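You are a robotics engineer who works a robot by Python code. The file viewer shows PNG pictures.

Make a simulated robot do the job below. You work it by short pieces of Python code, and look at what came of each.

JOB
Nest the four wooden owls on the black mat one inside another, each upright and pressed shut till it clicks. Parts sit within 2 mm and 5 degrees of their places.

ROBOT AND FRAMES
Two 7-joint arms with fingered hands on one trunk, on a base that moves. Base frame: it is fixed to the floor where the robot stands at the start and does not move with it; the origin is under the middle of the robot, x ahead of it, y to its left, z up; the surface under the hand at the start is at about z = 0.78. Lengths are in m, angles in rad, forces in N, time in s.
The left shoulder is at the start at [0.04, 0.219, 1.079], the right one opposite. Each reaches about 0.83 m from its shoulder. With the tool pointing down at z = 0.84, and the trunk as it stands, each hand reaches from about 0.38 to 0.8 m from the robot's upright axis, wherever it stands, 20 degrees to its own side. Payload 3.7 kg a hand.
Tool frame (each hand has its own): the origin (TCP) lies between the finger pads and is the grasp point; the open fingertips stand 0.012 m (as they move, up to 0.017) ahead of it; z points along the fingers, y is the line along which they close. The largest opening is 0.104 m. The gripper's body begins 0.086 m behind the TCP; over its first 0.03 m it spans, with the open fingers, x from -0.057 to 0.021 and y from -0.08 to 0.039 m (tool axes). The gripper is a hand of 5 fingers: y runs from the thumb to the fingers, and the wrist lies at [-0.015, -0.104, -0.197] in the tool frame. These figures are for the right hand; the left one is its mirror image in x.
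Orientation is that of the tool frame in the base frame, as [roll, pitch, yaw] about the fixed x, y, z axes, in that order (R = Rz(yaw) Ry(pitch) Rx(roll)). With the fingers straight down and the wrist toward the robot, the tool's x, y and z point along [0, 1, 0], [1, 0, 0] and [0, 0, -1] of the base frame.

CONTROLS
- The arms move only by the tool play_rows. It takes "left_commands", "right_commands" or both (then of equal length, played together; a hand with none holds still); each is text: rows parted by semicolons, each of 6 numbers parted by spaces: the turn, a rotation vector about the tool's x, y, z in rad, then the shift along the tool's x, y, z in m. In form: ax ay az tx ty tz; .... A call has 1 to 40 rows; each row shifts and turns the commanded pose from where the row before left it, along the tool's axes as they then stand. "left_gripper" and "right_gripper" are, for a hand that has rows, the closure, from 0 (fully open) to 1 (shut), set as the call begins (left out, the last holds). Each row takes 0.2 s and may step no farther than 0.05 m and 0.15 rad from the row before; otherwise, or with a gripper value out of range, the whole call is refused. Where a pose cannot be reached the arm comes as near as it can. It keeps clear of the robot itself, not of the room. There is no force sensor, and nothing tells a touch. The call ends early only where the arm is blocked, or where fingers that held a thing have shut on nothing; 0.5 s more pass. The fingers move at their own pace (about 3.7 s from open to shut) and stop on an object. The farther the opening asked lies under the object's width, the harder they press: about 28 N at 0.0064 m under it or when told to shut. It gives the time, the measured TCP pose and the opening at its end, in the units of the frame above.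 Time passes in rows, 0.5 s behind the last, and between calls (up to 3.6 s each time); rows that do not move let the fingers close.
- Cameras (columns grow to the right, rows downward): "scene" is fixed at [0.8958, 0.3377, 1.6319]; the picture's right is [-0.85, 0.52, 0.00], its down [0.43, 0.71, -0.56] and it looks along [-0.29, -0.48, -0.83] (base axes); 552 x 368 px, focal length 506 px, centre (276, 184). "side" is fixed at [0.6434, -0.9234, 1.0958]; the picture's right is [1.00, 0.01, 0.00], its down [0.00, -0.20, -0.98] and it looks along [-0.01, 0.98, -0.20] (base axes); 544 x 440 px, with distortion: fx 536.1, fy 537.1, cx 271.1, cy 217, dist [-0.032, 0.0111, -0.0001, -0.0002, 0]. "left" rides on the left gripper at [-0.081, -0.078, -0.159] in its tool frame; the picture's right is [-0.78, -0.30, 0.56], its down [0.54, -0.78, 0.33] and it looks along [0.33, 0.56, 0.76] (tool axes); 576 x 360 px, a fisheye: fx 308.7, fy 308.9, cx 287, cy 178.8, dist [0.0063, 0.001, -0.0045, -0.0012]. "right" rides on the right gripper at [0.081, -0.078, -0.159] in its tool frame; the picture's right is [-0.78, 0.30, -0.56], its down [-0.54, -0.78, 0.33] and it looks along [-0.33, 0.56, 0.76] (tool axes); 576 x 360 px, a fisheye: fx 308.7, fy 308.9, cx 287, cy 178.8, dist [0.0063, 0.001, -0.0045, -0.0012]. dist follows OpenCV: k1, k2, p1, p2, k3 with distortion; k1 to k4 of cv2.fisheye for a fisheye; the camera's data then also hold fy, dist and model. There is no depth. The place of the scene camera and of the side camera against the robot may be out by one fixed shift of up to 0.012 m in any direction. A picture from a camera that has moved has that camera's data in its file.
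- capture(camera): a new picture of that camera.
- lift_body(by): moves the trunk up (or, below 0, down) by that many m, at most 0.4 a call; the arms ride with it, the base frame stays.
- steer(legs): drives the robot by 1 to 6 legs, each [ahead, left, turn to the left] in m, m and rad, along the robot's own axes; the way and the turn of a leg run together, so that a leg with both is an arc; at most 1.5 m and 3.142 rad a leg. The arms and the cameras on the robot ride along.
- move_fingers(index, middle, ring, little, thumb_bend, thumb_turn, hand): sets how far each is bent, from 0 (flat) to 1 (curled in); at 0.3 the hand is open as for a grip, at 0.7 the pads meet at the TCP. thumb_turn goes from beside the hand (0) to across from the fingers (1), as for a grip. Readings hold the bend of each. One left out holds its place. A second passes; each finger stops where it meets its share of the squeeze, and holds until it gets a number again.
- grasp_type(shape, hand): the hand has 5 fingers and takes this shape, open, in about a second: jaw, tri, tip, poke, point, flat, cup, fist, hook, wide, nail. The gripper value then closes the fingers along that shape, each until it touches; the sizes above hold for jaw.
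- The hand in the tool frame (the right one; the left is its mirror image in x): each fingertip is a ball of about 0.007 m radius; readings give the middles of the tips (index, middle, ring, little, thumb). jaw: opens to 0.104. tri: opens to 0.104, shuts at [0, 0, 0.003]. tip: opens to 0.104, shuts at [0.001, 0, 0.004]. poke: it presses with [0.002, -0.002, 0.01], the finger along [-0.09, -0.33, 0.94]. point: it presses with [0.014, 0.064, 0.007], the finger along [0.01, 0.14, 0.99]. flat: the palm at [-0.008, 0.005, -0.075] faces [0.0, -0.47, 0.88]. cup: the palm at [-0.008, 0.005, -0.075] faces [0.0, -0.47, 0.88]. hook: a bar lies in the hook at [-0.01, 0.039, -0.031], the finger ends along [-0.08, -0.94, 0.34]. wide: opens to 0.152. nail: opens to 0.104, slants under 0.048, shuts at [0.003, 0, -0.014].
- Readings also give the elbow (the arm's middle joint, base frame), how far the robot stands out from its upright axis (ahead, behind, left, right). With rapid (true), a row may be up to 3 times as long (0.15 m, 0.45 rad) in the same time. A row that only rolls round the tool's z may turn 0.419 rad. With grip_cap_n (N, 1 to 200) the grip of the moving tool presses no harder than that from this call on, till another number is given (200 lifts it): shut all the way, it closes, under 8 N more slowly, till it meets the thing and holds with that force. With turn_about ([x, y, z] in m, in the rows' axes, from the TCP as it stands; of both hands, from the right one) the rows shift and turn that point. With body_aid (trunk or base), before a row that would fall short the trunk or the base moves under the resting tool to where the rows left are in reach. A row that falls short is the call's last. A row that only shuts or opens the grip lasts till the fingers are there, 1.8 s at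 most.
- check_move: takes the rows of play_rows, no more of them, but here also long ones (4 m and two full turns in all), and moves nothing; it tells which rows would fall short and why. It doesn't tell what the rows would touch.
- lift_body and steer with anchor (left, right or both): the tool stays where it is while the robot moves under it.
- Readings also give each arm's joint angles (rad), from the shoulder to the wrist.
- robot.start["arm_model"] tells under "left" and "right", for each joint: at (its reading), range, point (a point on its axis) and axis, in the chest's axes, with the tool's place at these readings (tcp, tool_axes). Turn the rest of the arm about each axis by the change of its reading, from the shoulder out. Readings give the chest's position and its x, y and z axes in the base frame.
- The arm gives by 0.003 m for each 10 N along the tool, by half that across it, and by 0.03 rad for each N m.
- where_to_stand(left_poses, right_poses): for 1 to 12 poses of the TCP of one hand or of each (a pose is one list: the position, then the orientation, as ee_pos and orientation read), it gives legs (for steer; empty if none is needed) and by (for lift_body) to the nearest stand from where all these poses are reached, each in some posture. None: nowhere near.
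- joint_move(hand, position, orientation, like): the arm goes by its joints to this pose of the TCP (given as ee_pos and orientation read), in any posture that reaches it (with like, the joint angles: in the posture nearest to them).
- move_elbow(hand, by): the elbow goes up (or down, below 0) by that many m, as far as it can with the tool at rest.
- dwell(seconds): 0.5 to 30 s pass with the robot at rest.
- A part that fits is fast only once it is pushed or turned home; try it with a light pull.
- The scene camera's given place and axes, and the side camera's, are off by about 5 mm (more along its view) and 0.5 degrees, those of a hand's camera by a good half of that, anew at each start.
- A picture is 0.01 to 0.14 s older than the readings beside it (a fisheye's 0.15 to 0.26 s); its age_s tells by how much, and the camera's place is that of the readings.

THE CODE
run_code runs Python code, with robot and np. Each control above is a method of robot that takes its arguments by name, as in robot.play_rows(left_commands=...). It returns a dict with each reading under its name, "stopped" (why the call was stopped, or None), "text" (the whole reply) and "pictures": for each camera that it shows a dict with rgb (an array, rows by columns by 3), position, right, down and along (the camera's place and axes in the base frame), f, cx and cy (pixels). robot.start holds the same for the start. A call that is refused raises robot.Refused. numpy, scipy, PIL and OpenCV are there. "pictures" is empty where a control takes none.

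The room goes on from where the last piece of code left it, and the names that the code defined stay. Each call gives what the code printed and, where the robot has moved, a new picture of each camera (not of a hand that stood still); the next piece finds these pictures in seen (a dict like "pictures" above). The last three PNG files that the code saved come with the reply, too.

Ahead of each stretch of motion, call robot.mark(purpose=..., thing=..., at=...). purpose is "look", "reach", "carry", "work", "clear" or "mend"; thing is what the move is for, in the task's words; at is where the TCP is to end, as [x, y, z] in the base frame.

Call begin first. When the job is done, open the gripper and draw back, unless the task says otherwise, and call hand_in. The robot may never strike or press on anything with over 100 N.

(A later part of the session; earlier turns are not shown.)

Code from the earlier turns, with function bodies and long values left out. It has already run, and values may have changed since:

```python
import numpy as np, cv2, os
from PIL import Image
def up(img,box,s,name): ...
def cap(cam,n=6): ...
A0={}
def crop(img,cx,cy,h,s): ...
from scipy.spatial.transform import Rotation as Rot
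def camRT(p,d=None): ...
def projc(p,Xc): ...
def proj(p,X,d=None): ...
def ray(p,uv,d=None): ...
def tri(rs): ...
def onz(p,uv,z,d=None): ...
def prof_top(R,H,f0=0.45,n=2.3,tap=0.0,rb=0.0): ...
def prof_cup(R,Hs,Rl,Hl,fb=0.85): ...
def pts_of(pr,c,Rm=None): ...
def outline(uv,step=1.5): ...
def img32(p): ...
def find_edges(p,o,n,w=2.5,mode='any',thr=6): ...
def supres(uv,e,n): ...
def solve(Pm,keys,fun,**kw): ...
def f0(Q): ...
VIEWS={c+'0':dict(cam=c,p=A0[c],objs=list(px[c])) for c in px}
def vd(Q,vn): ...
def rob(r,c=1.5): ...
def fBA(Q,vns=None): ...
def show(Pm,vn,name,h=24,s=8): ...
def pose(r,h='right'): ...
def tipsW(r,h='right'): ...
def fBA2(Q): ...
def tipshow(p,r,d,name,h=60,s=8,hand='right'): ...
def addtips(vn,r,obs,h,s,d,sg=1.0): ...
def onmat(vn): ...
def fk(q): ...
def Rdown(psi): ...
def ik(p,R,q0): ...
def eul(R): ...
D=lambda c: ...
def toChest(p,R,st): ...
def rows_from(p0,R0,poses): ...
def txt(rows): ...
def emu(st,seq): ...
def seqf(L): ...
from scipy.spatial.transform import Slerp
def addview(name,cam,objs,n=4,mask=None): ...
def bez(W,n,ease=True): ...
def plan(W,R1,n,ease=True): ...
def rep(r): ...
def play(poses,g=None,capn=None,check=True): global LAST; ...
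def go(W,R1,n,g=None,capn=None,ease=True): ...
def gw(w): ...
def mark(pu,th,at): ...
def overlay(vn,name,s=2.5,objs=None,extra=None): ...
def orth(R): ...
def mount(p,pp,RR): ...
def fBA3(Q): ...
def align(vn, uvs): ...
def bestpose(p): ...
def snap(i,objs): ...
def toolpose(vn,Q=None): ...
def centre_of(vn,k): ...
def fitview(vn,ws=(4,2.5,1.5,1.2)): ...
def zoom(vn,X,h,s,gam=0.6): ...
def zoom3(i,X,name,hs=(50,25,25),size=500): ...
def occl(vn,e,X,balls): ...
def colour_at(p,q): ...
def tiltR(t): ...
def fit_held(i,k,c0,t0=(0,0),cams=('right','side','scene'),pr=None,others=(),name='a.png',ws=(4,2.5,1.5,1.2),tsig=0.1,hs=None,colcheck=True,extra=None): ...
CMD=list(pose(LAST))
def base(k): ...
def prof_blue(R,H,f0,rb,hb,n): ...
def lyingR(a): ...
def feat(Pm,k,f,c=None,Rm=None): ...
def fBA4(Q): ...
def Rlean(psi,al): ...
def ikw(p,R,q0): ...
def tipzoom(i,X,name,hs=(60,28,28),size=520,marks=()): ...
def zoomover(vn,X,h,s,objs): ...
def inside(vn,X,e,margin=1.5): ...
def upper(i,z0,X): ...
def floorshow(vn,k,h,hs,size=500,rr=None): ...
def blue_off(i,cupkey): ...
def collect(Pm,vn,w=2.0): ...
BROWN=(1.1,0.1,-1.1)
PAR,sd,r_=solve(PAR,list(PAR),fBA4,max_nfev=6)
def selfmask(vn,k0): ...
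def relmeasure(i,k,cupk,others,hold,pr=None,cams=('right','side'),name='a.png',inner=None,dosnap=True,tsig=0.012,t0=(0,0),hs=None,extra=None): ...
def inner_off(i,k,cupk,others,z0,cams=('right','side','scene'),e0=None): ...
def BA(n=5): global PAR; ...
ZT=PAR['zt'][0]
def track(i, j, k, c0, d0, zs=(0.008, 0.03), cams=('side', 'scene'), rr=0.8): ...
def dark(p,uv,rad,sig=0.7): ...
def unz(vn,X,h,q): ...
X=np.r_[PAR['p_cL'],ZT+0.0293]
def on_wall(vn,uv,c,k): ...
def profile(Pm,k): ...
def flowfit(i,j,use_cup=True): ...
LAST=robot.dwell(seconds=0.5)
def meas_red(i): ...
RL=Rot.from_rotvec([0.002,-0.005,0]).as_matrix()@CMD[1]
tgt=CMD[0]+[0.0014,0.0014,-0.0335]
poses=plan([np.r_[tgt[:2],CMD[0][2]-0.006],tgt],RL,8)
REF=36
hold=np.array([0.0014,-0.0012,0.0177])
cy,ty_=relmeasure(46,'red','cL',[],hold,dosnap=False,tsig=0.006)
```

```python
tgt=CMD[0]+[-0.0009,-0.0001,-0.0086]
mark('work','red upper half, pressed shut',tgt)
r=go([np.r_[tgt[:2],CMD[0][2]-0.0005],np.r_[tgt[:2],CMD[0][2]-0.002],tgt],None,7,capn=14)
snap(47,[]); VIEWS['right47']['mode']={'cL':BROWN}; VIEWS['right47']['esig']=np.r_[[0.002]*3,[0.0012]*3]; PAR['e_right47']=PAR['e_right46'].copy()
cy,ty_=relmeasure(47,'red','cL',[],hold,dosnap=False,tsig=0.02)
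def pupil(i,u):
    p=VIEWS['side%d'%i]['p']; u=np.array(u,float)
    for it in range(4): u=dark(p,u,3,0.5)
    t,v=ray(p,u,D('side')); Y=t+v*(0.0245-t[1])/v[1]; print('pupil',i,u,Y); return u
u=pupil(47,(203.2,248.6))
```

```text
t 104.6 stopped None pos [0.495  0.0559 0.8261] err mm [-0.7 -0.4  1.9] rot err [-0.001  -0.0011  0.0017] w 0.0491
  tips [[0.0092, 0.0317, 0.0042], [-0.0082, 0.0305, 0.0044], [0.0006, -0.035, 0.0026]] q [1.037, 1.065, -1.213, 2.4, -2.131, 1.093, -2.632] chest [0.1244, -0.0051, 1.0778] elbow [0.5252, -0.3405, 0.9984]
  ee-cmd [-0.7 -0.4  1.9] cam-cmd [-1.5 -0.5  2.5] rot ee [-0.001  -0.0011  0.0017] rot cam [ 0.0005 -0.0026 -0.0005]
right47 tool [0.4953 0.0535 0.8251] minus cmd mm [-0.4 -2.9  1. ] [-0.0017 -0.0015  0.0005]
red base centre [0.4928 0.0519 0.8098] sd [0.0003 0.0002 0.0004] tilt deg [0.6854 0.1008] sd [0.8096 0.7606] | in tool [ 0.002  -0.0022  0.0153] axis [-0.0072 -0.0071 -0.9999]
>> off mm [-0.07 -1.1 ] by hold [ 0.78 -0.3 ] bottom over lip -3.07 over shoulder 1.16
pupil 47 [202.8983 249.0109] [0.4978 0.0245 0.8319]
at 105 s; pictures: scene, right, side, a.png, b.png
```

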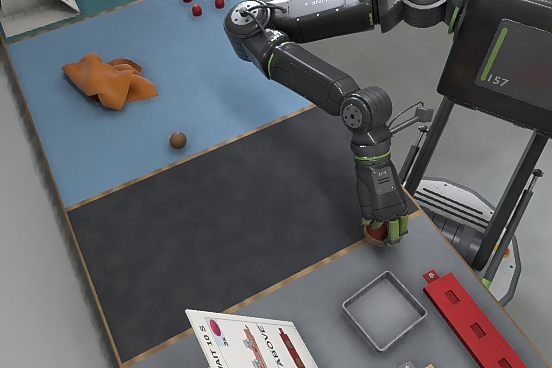

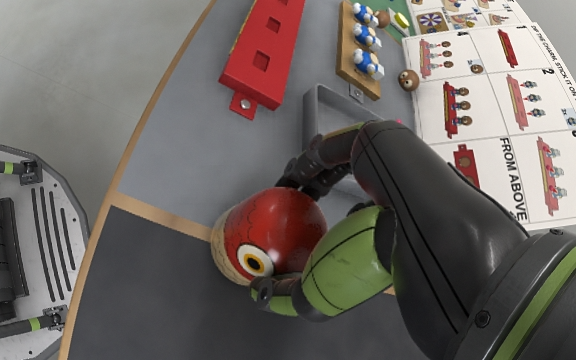

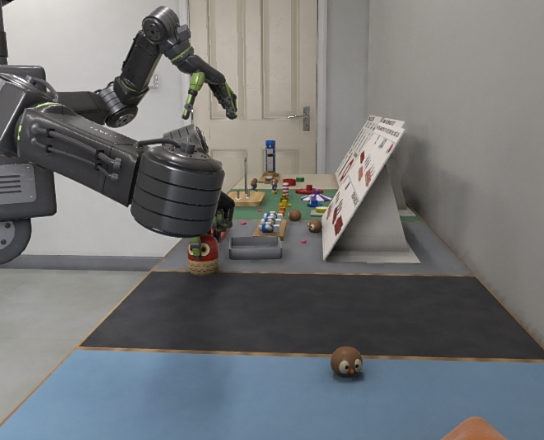

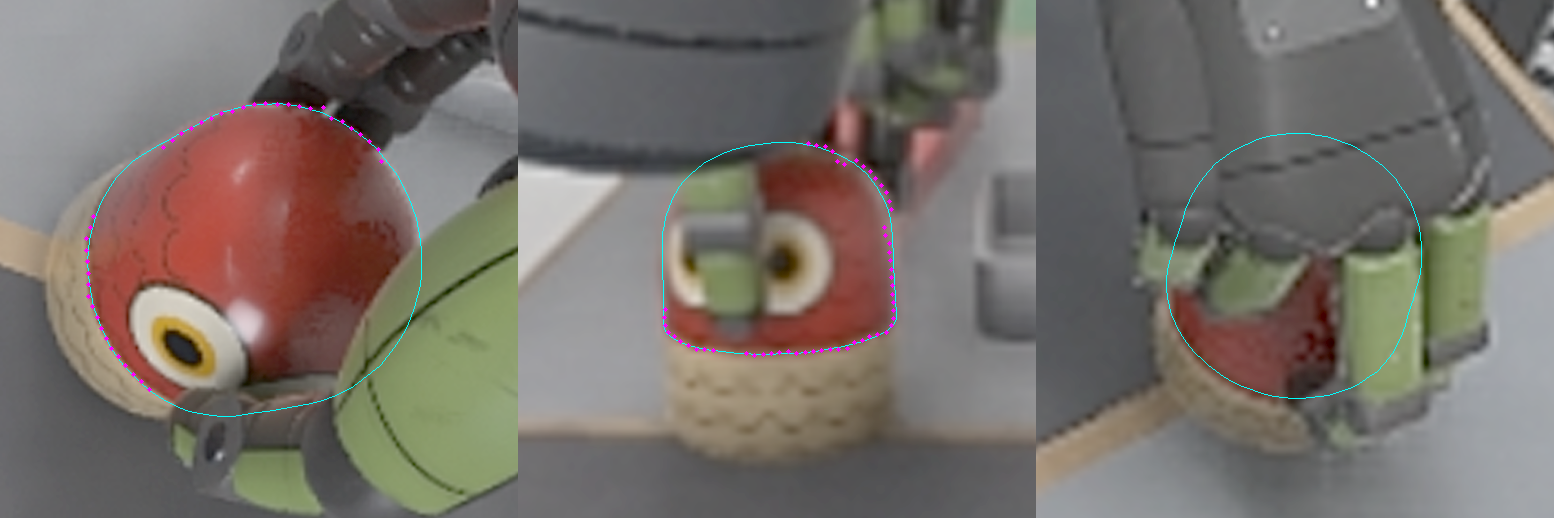

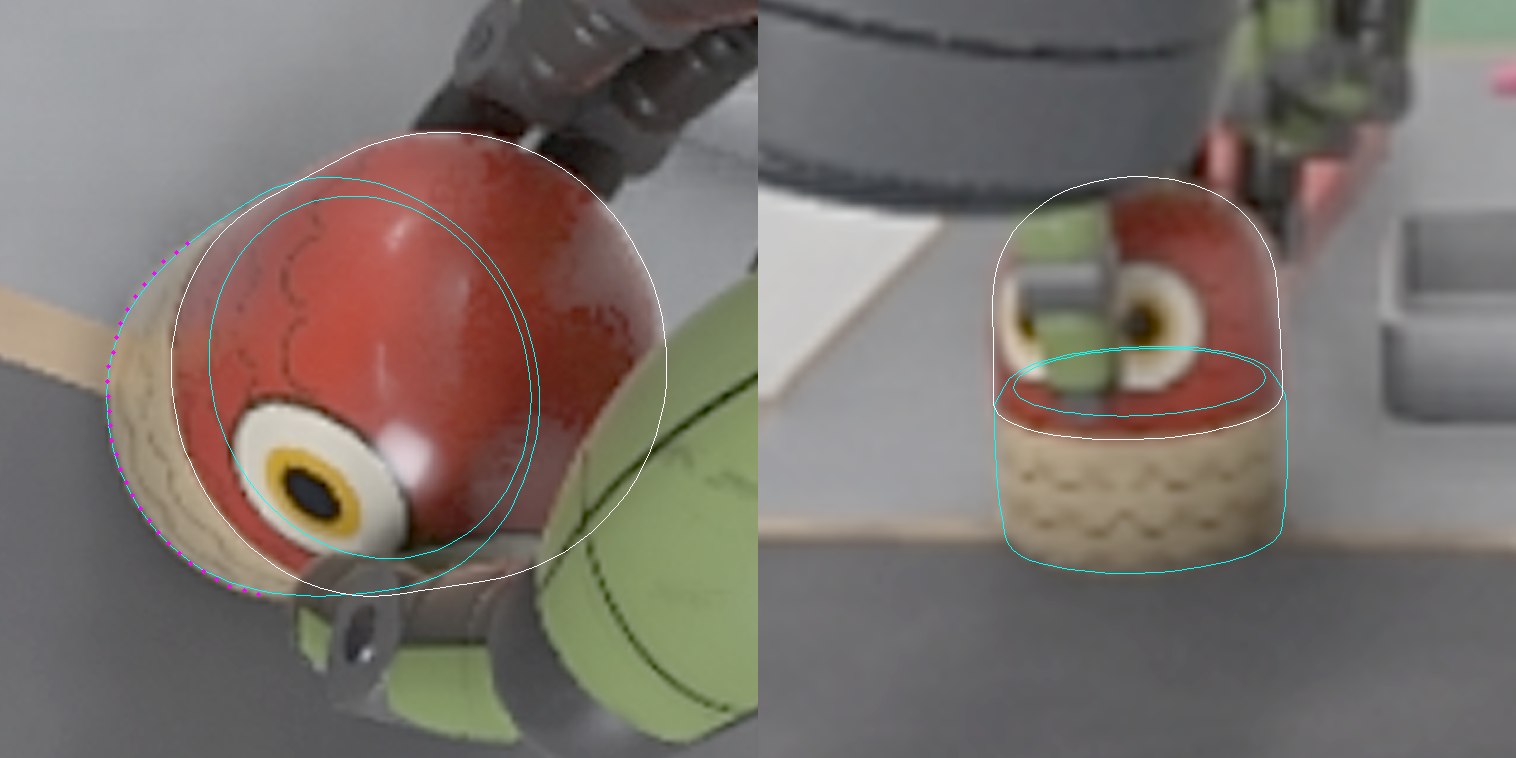

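```python
zc=CMD[0][2]
r=go([CMD[0]+[0,0,-0.0028]],None,3)
snap(48,[]); u=pupil(48,u)
tgt=CMD[0]+[0,0,0.0115]
mark('work','red owl, light pull to check the click',tgt)
r=go([tgt],None,5)
snap(49,[]); u=pupil(49,u-[0,3.5])
Image.fromarray(np.hstack([zoom('side%d'%i,X+[0,0,0.008],28,9,0.8)[0] for i in (47,48,49)])).save('a.png')
Image.fromarray(np.hstack([(255*(crop(VIEWS['right%d'%i]['p']['rgb'],262,238,63,4)/255.)**0.7).astype(np.uint8) for i in (47,48,49)])).save('b.png')
for dx,dy in [(0.0,-0.04),(0.012,-0.04)]:
    print(robot.check_move(right_commands=txt(rows_from(*CMD,[(CMD[0]+[dx,dy,0],CMD[1]),(CMD[0]+[dx,dy,-0.008],CMD[1]),(CMD[0]+[dx,dy,0.04],CMD[1]),(CMD[0]+[dx+0.06,dy-0.02,0.11],CMD[1])])))['text'].split('\n')[0])
```

```text
t 105.3 stopped None pos [0.4946 0.0567 0.8255] err mm [-1.1  0.4  4.1] rot err [-0.0034 -0.0025  0.0017] w 0.0491
  tips [[0.0087, 0.0307, 0.0041], [-0.0082, 0.0305, 0.0044], [0.0006, -0.035, 0.0026]] q [1.037, 1.061, -1.215, 2.395, -2.135, 1.094, -2.632] chest [0.123, -0.0049, 1.0778] elbow [0.5257, -0.3378, 0.9974]
  ee-cmd [-1.1  0.4  4.1] cam-cmd [-0.9  0.3  5.5] rot ee [-0.0034 -0.0025  0.0017] rot cam [-0.0001 -0.0031  0.0006]
pupil 48 [203.0213 249.2122] [0.498  0.0245 0.8315]
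t 106.6 stopped None pos [0.4952 0.0551 0.8316] err mm [-0.5 -1.2 -1.3] rot err [-0.003  -0.0006  0.0007] w 0.0491
  tips [[0.0087, 0.0307, 0.0041], [-0.0082, 0.0305, 0.0044], [0.0006, -0.035, 0.0026]] q [1.051, 1.065, -1.204, 2.405, -2.112, 1.108, -2.63] chest [0.1249, -0.004, 1.0773] elbow [0.5244, -0.3377, 0.9989]
  ee-cmd [-0.5 -1.2 -1.3] cam-cmd [-1.  -0.3 -0.3] rot ee [-0.003  -0.0006  0.0007] rot cam [-0.0029 -0.0005 -0.0003]
pupil 49 [202.5961 246.3201] [0.4974 0.0245 0.837 ]
every row is in reach
every row is in reach
at 107 s; pictures: scene, right, side, a.png, b.png
```

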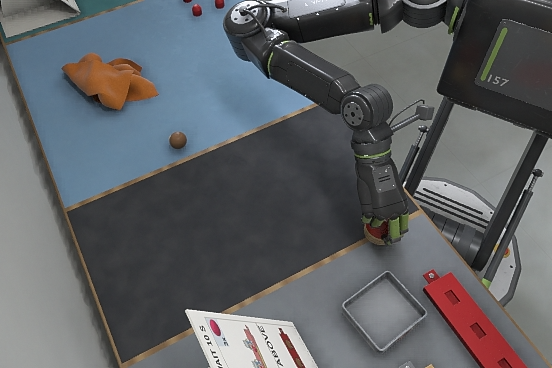

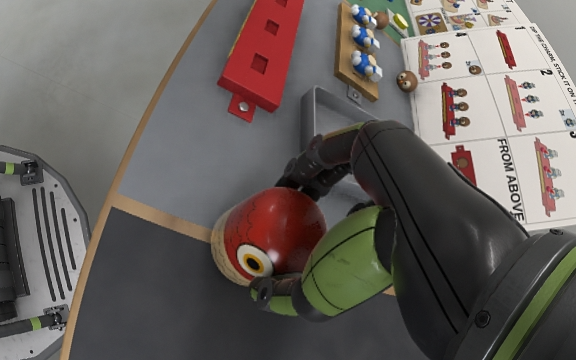

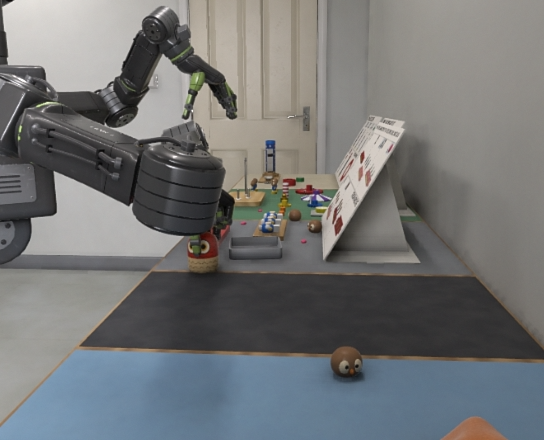

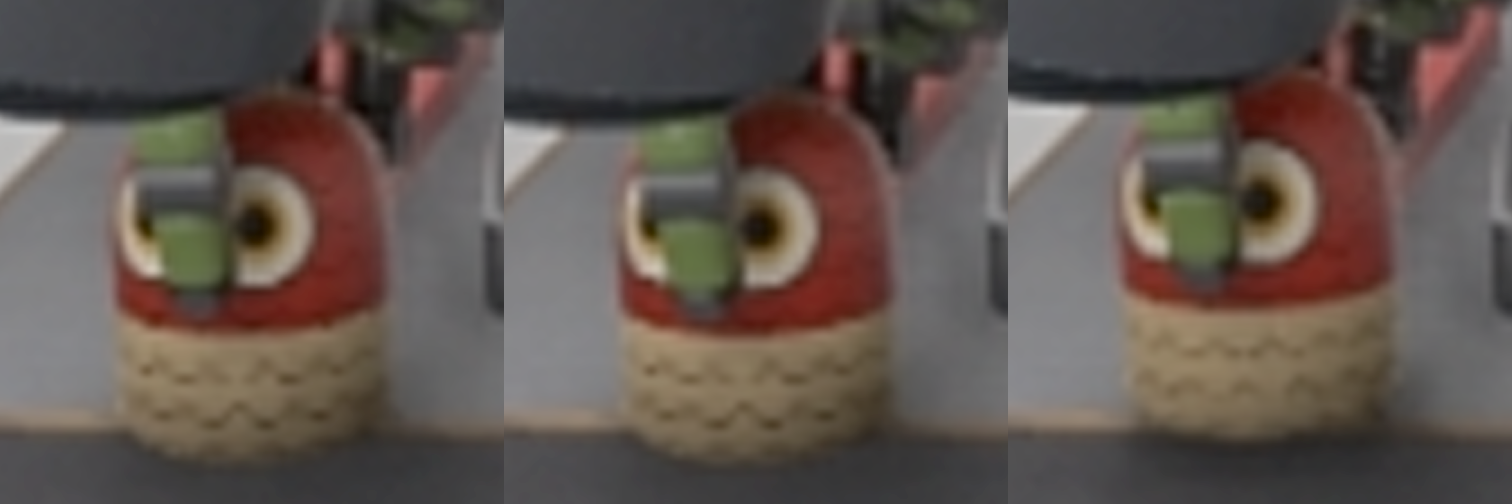

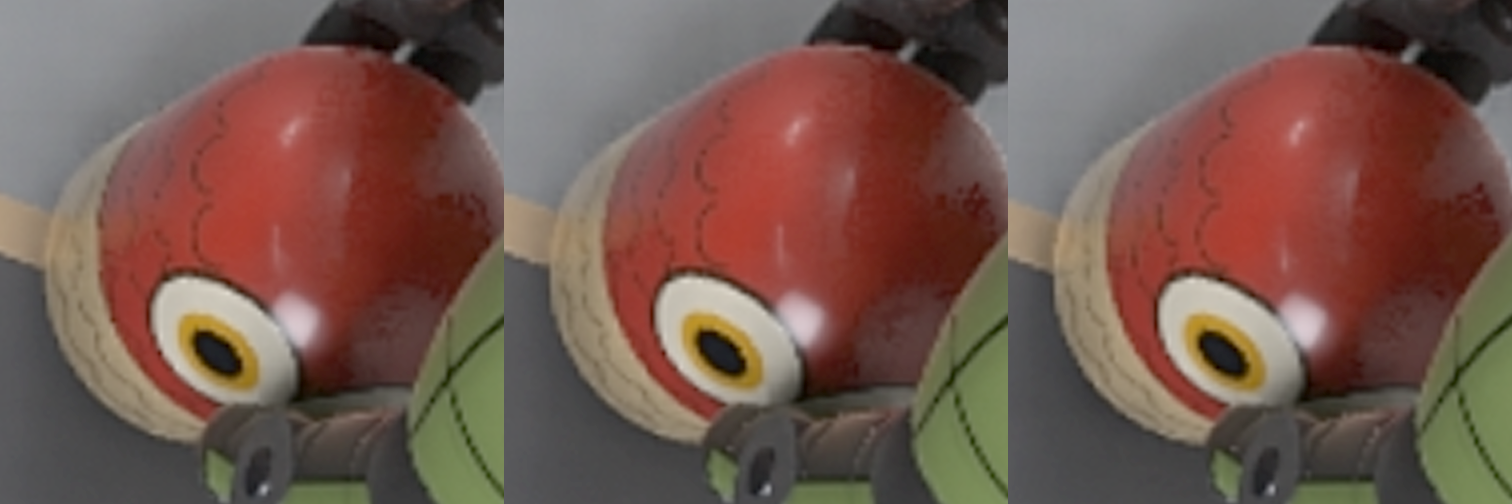

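```python
p0=CMD[0].copy(); tgt=p0+[0.008,-0.040,-0.0058]
mark('carry','nested owls, down on the black mat',tgt)
poses=plan([p0+[0.002,-0.010,0.002],np.r_[tgt[:2],p0[2]+0.002],tgt+[0,0,0.003]],None,6)
poses+=[(tgt+[0,0,z],CMD[1]) for z in (0.0016,0.0006,0)]
r=play(poses)
snap(50,[]); flowfit(49,50)
print(toolpose('right49')[0])
p=VIEWS['side50']['p']; Y=np.array([0.4974,0.0245,0.837])+tgt-p0; u=proj(p,Y,D('side'))[0]
for it in range(4): u=dark(p,u,3,0.5)
t,v=ray(p,u,D('side')); print('pupil',t+v*(Y[1]-t[1])/v[1])
Image.fromarray(zoom('side50',X+[0.008,-0.04,0.008],28,12,0.8)[0]).save('a.png')
```

```text
t 108.9 stopped None pos [0.5034 0.0156 0.826 ] err mm [-0.3 -0.7 -1.1] rot err [-0.003  -0.0006  0.0017] w 0.0494
  tips [[0.0087, 0.0307, 0.0041], [-0.0095, 0.0297, 0.0036], [0.0014, -0.0349, 0.0039]] q [1.005, 1.239, -1.192, 2.433, -2.047, 0.991, -2.744] chest [0.1248, -0.0043, 1.0773] elbow [0.4993, -0.3806, 1.0197]
  ee-cmd [-0.3 -0.7 -1.1] cam-cmd [-0.3 -0.3 -0.5] rot ee [-0.003  -0.0006  0.0017] rot cam [-0.0033 -0.0013 -0.0004]
flow minus prediction [-1.5587 -1.5843] 65
res 0.5394883139345138
right50 [0.5025 0.0144 0.8294] [-1.2029 -1.9057  2.3884] [-0.0105  0.0042 -0.0106] tool z [-0.0022 -0.0055 -1.    ]
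[0.495  0.0554 0.8319]
pupil [ 0.5062 -0.0155  0.8313]
at 109 s; pictures: scene, right, side, a.png
```

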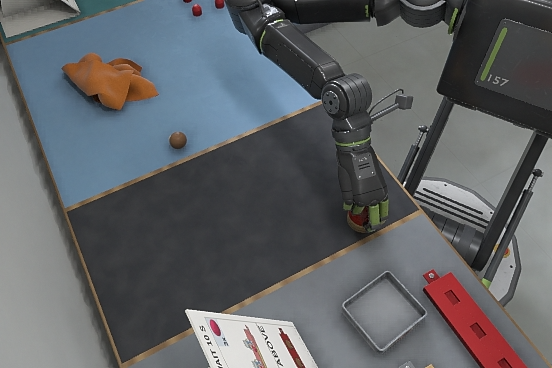

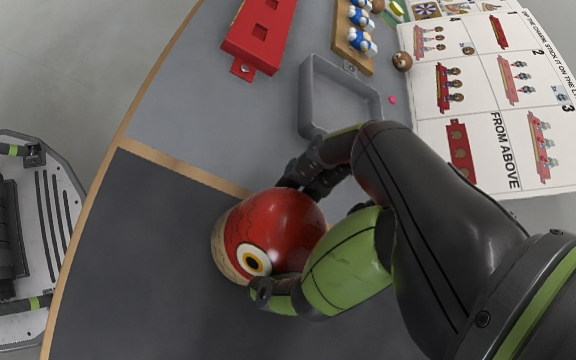

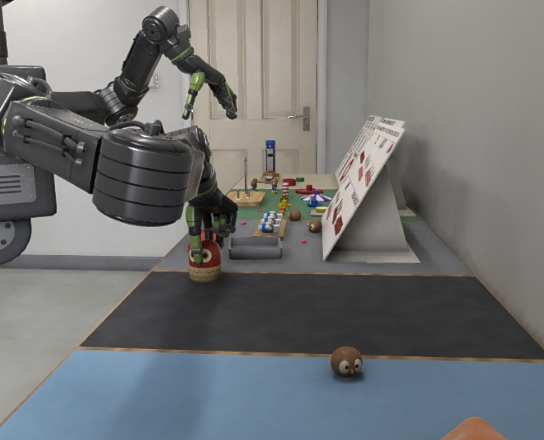

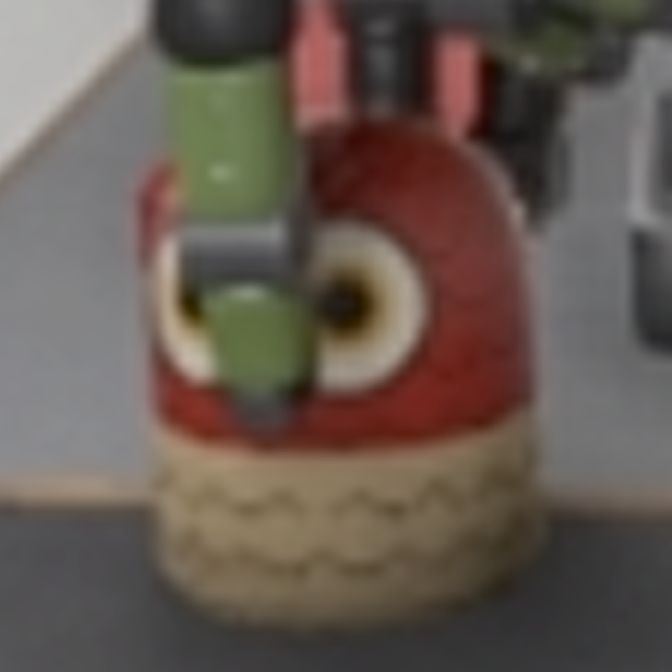

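```python
p0=CMD[0].copy(); pend=np.array([0.61,-0.04,0.96]); Rend=Rdown(np.radians(52))
poses=plan([p0+[0.001,0.001,0.05],p0+[0.012,0.0,0.095],pend],Rend,10)
# keep the heading until the fingertips are above the owl
k=next(i for i,(p,R) in enumerate(poses) if p[2]>0.872); sl=Slerp([0,1],Rot.from_matrix([CMD[1],Rend]))
poses=[(p,sl(max(0,(i-k)/(len(poses)-1-k))).as_matrix()) for i,(p,R) in enumerate(poses)]
print(np.array([p for p,R in poses]))
c=robot.check_move(right_commands=txt(rows_from(*CMD,poses)))['text'].split('\n')[0]; print(c)
if c.startswith('every'):
    mark('clear','nested owls',pend)
    r=play([(p0,CMD[1])]*4+poses,g=0.0)
    LAST=robot.dwell(seconds=0.5)
    snap(51,[])
    Xf=np.array([0.501,0.013,0.817])
    Image.fromarray(np.hstack([zoom('side51',Xf,30,12,0.8)[0],zoom('scene51',Xf,30,12,0.8)[0]])).save('a.png')
    Image.fromarray(np.vstack([np.hstack([A0[c]['rgb'][:,:544],VIEWS[c+'51']['p']['rgb'][:,:544],np.clip(np.abs(A0[c]['f32']-VIEWS[c+'51']['p']['f32'])*3,0,255).astype(np.uint8)[:,:544]]) for c in ('scene','side')])).save('b.png')
```

```text
[[ 0.504   0.0165  0.8355]
 [ 0.5053  0.0164  0.8507]
 [ 0.5095  0.0152  0.8713]
 [ 0.5194  0.0109  0.8941]
 [ 0.5355  0.0027  0.9148]
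 [ 0.5549 -0.0079  0.9311]
 [ 0.5742 -0.0189  0.9432]
 [ 0.5909 -0.0287  0.9517]
 [ 0.6031 -0.0359  0.9572]
 [ 0.61   -0.04    0.96  ]]
every row is in reach
t 113.0 stopped None pos [ 0.6104 -0.0409  0.9601] err mm [ 0.4 -0.9  0.1] rot err [-0.0001 -0.0012  0.0026] w 0.1008
  tips [[0.0092, 0.059, 0.0025], [-0.0086, 0.0592, 0.0041], [-0.0001, -0.0602, 0.0019]] q [1.292, 1.34, -0.953, 2.225, -1.705, 1.304, -2.665] chest [0.1227, -0.0047, 1.0778] elbow [0.4857, -0.4014, 1.0652]
  ee-cmd [ 0.1 -0.6 -0.4] cam-cmd [-0.1  1.3  0.4] rot ee [ 0.002  -0.0016  0.0026] rot cam [0.001  0.0006 0.0023]
at 113 s; pictures: scene, right, side, a.png, b.png
```

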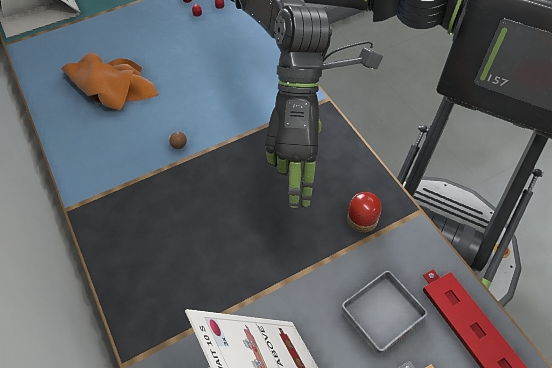

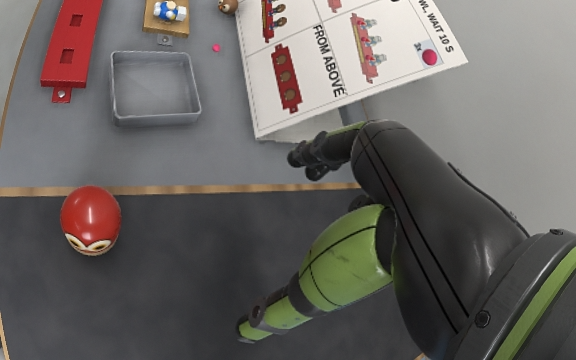

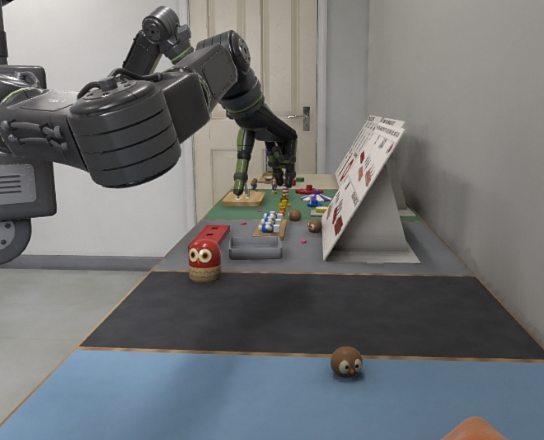

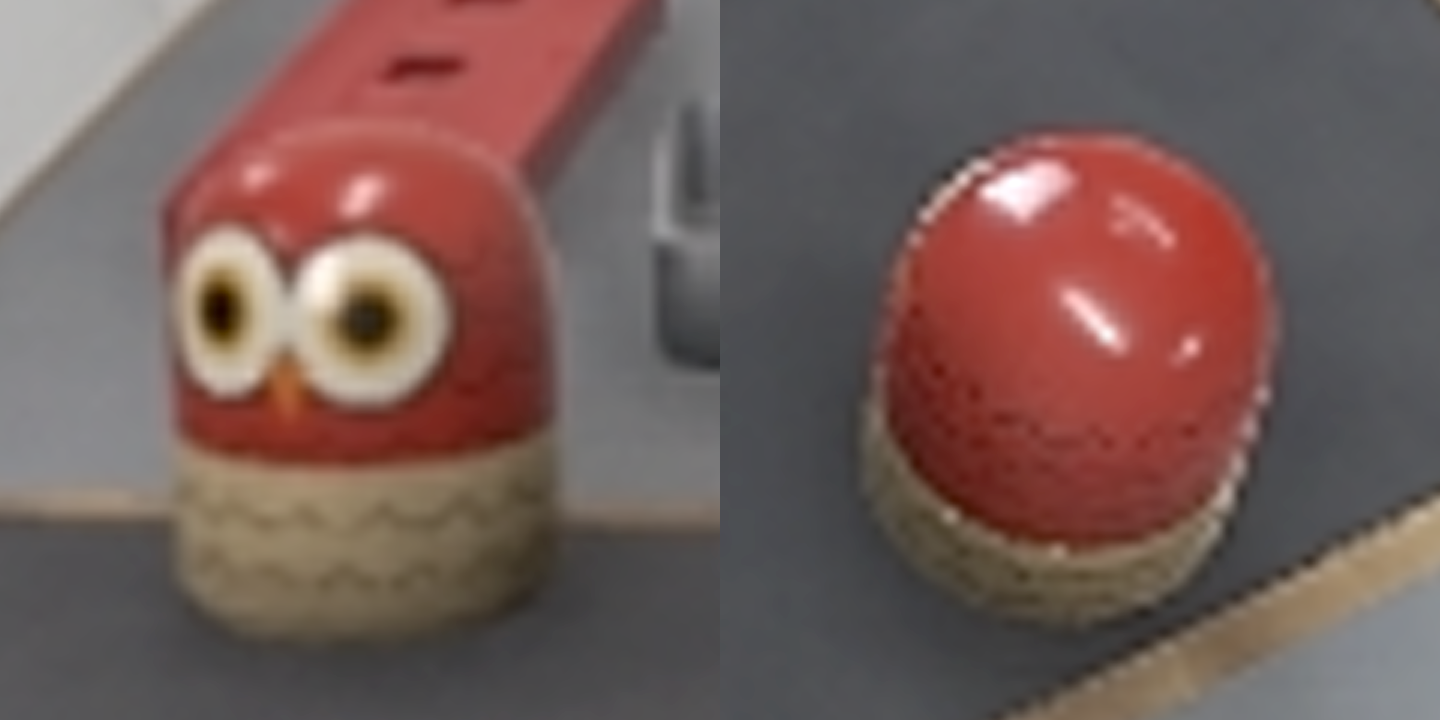

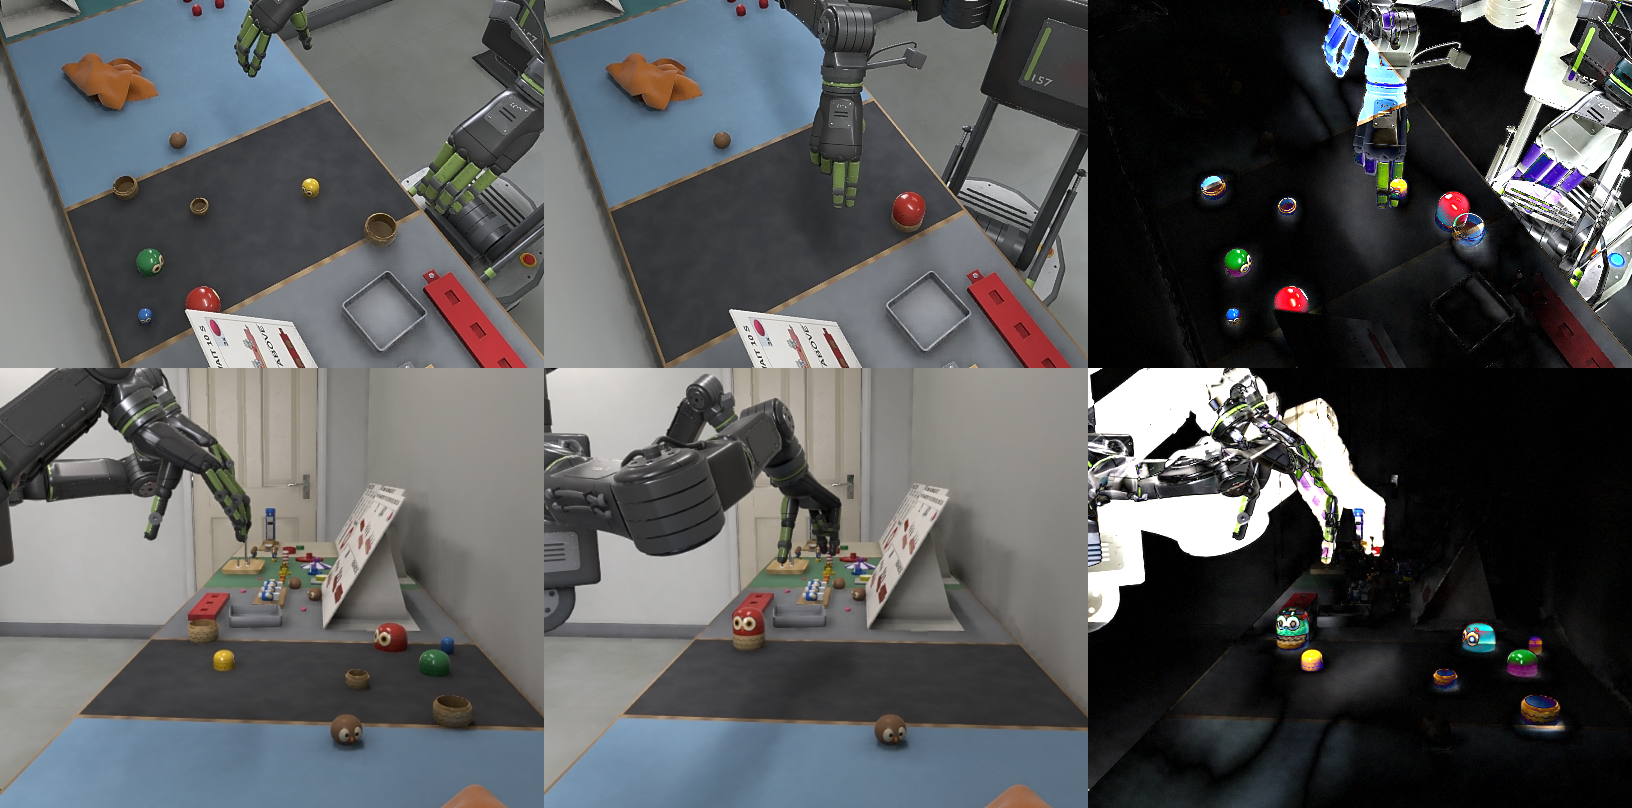

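Request:
hand_in()

```text
Handed in.
```

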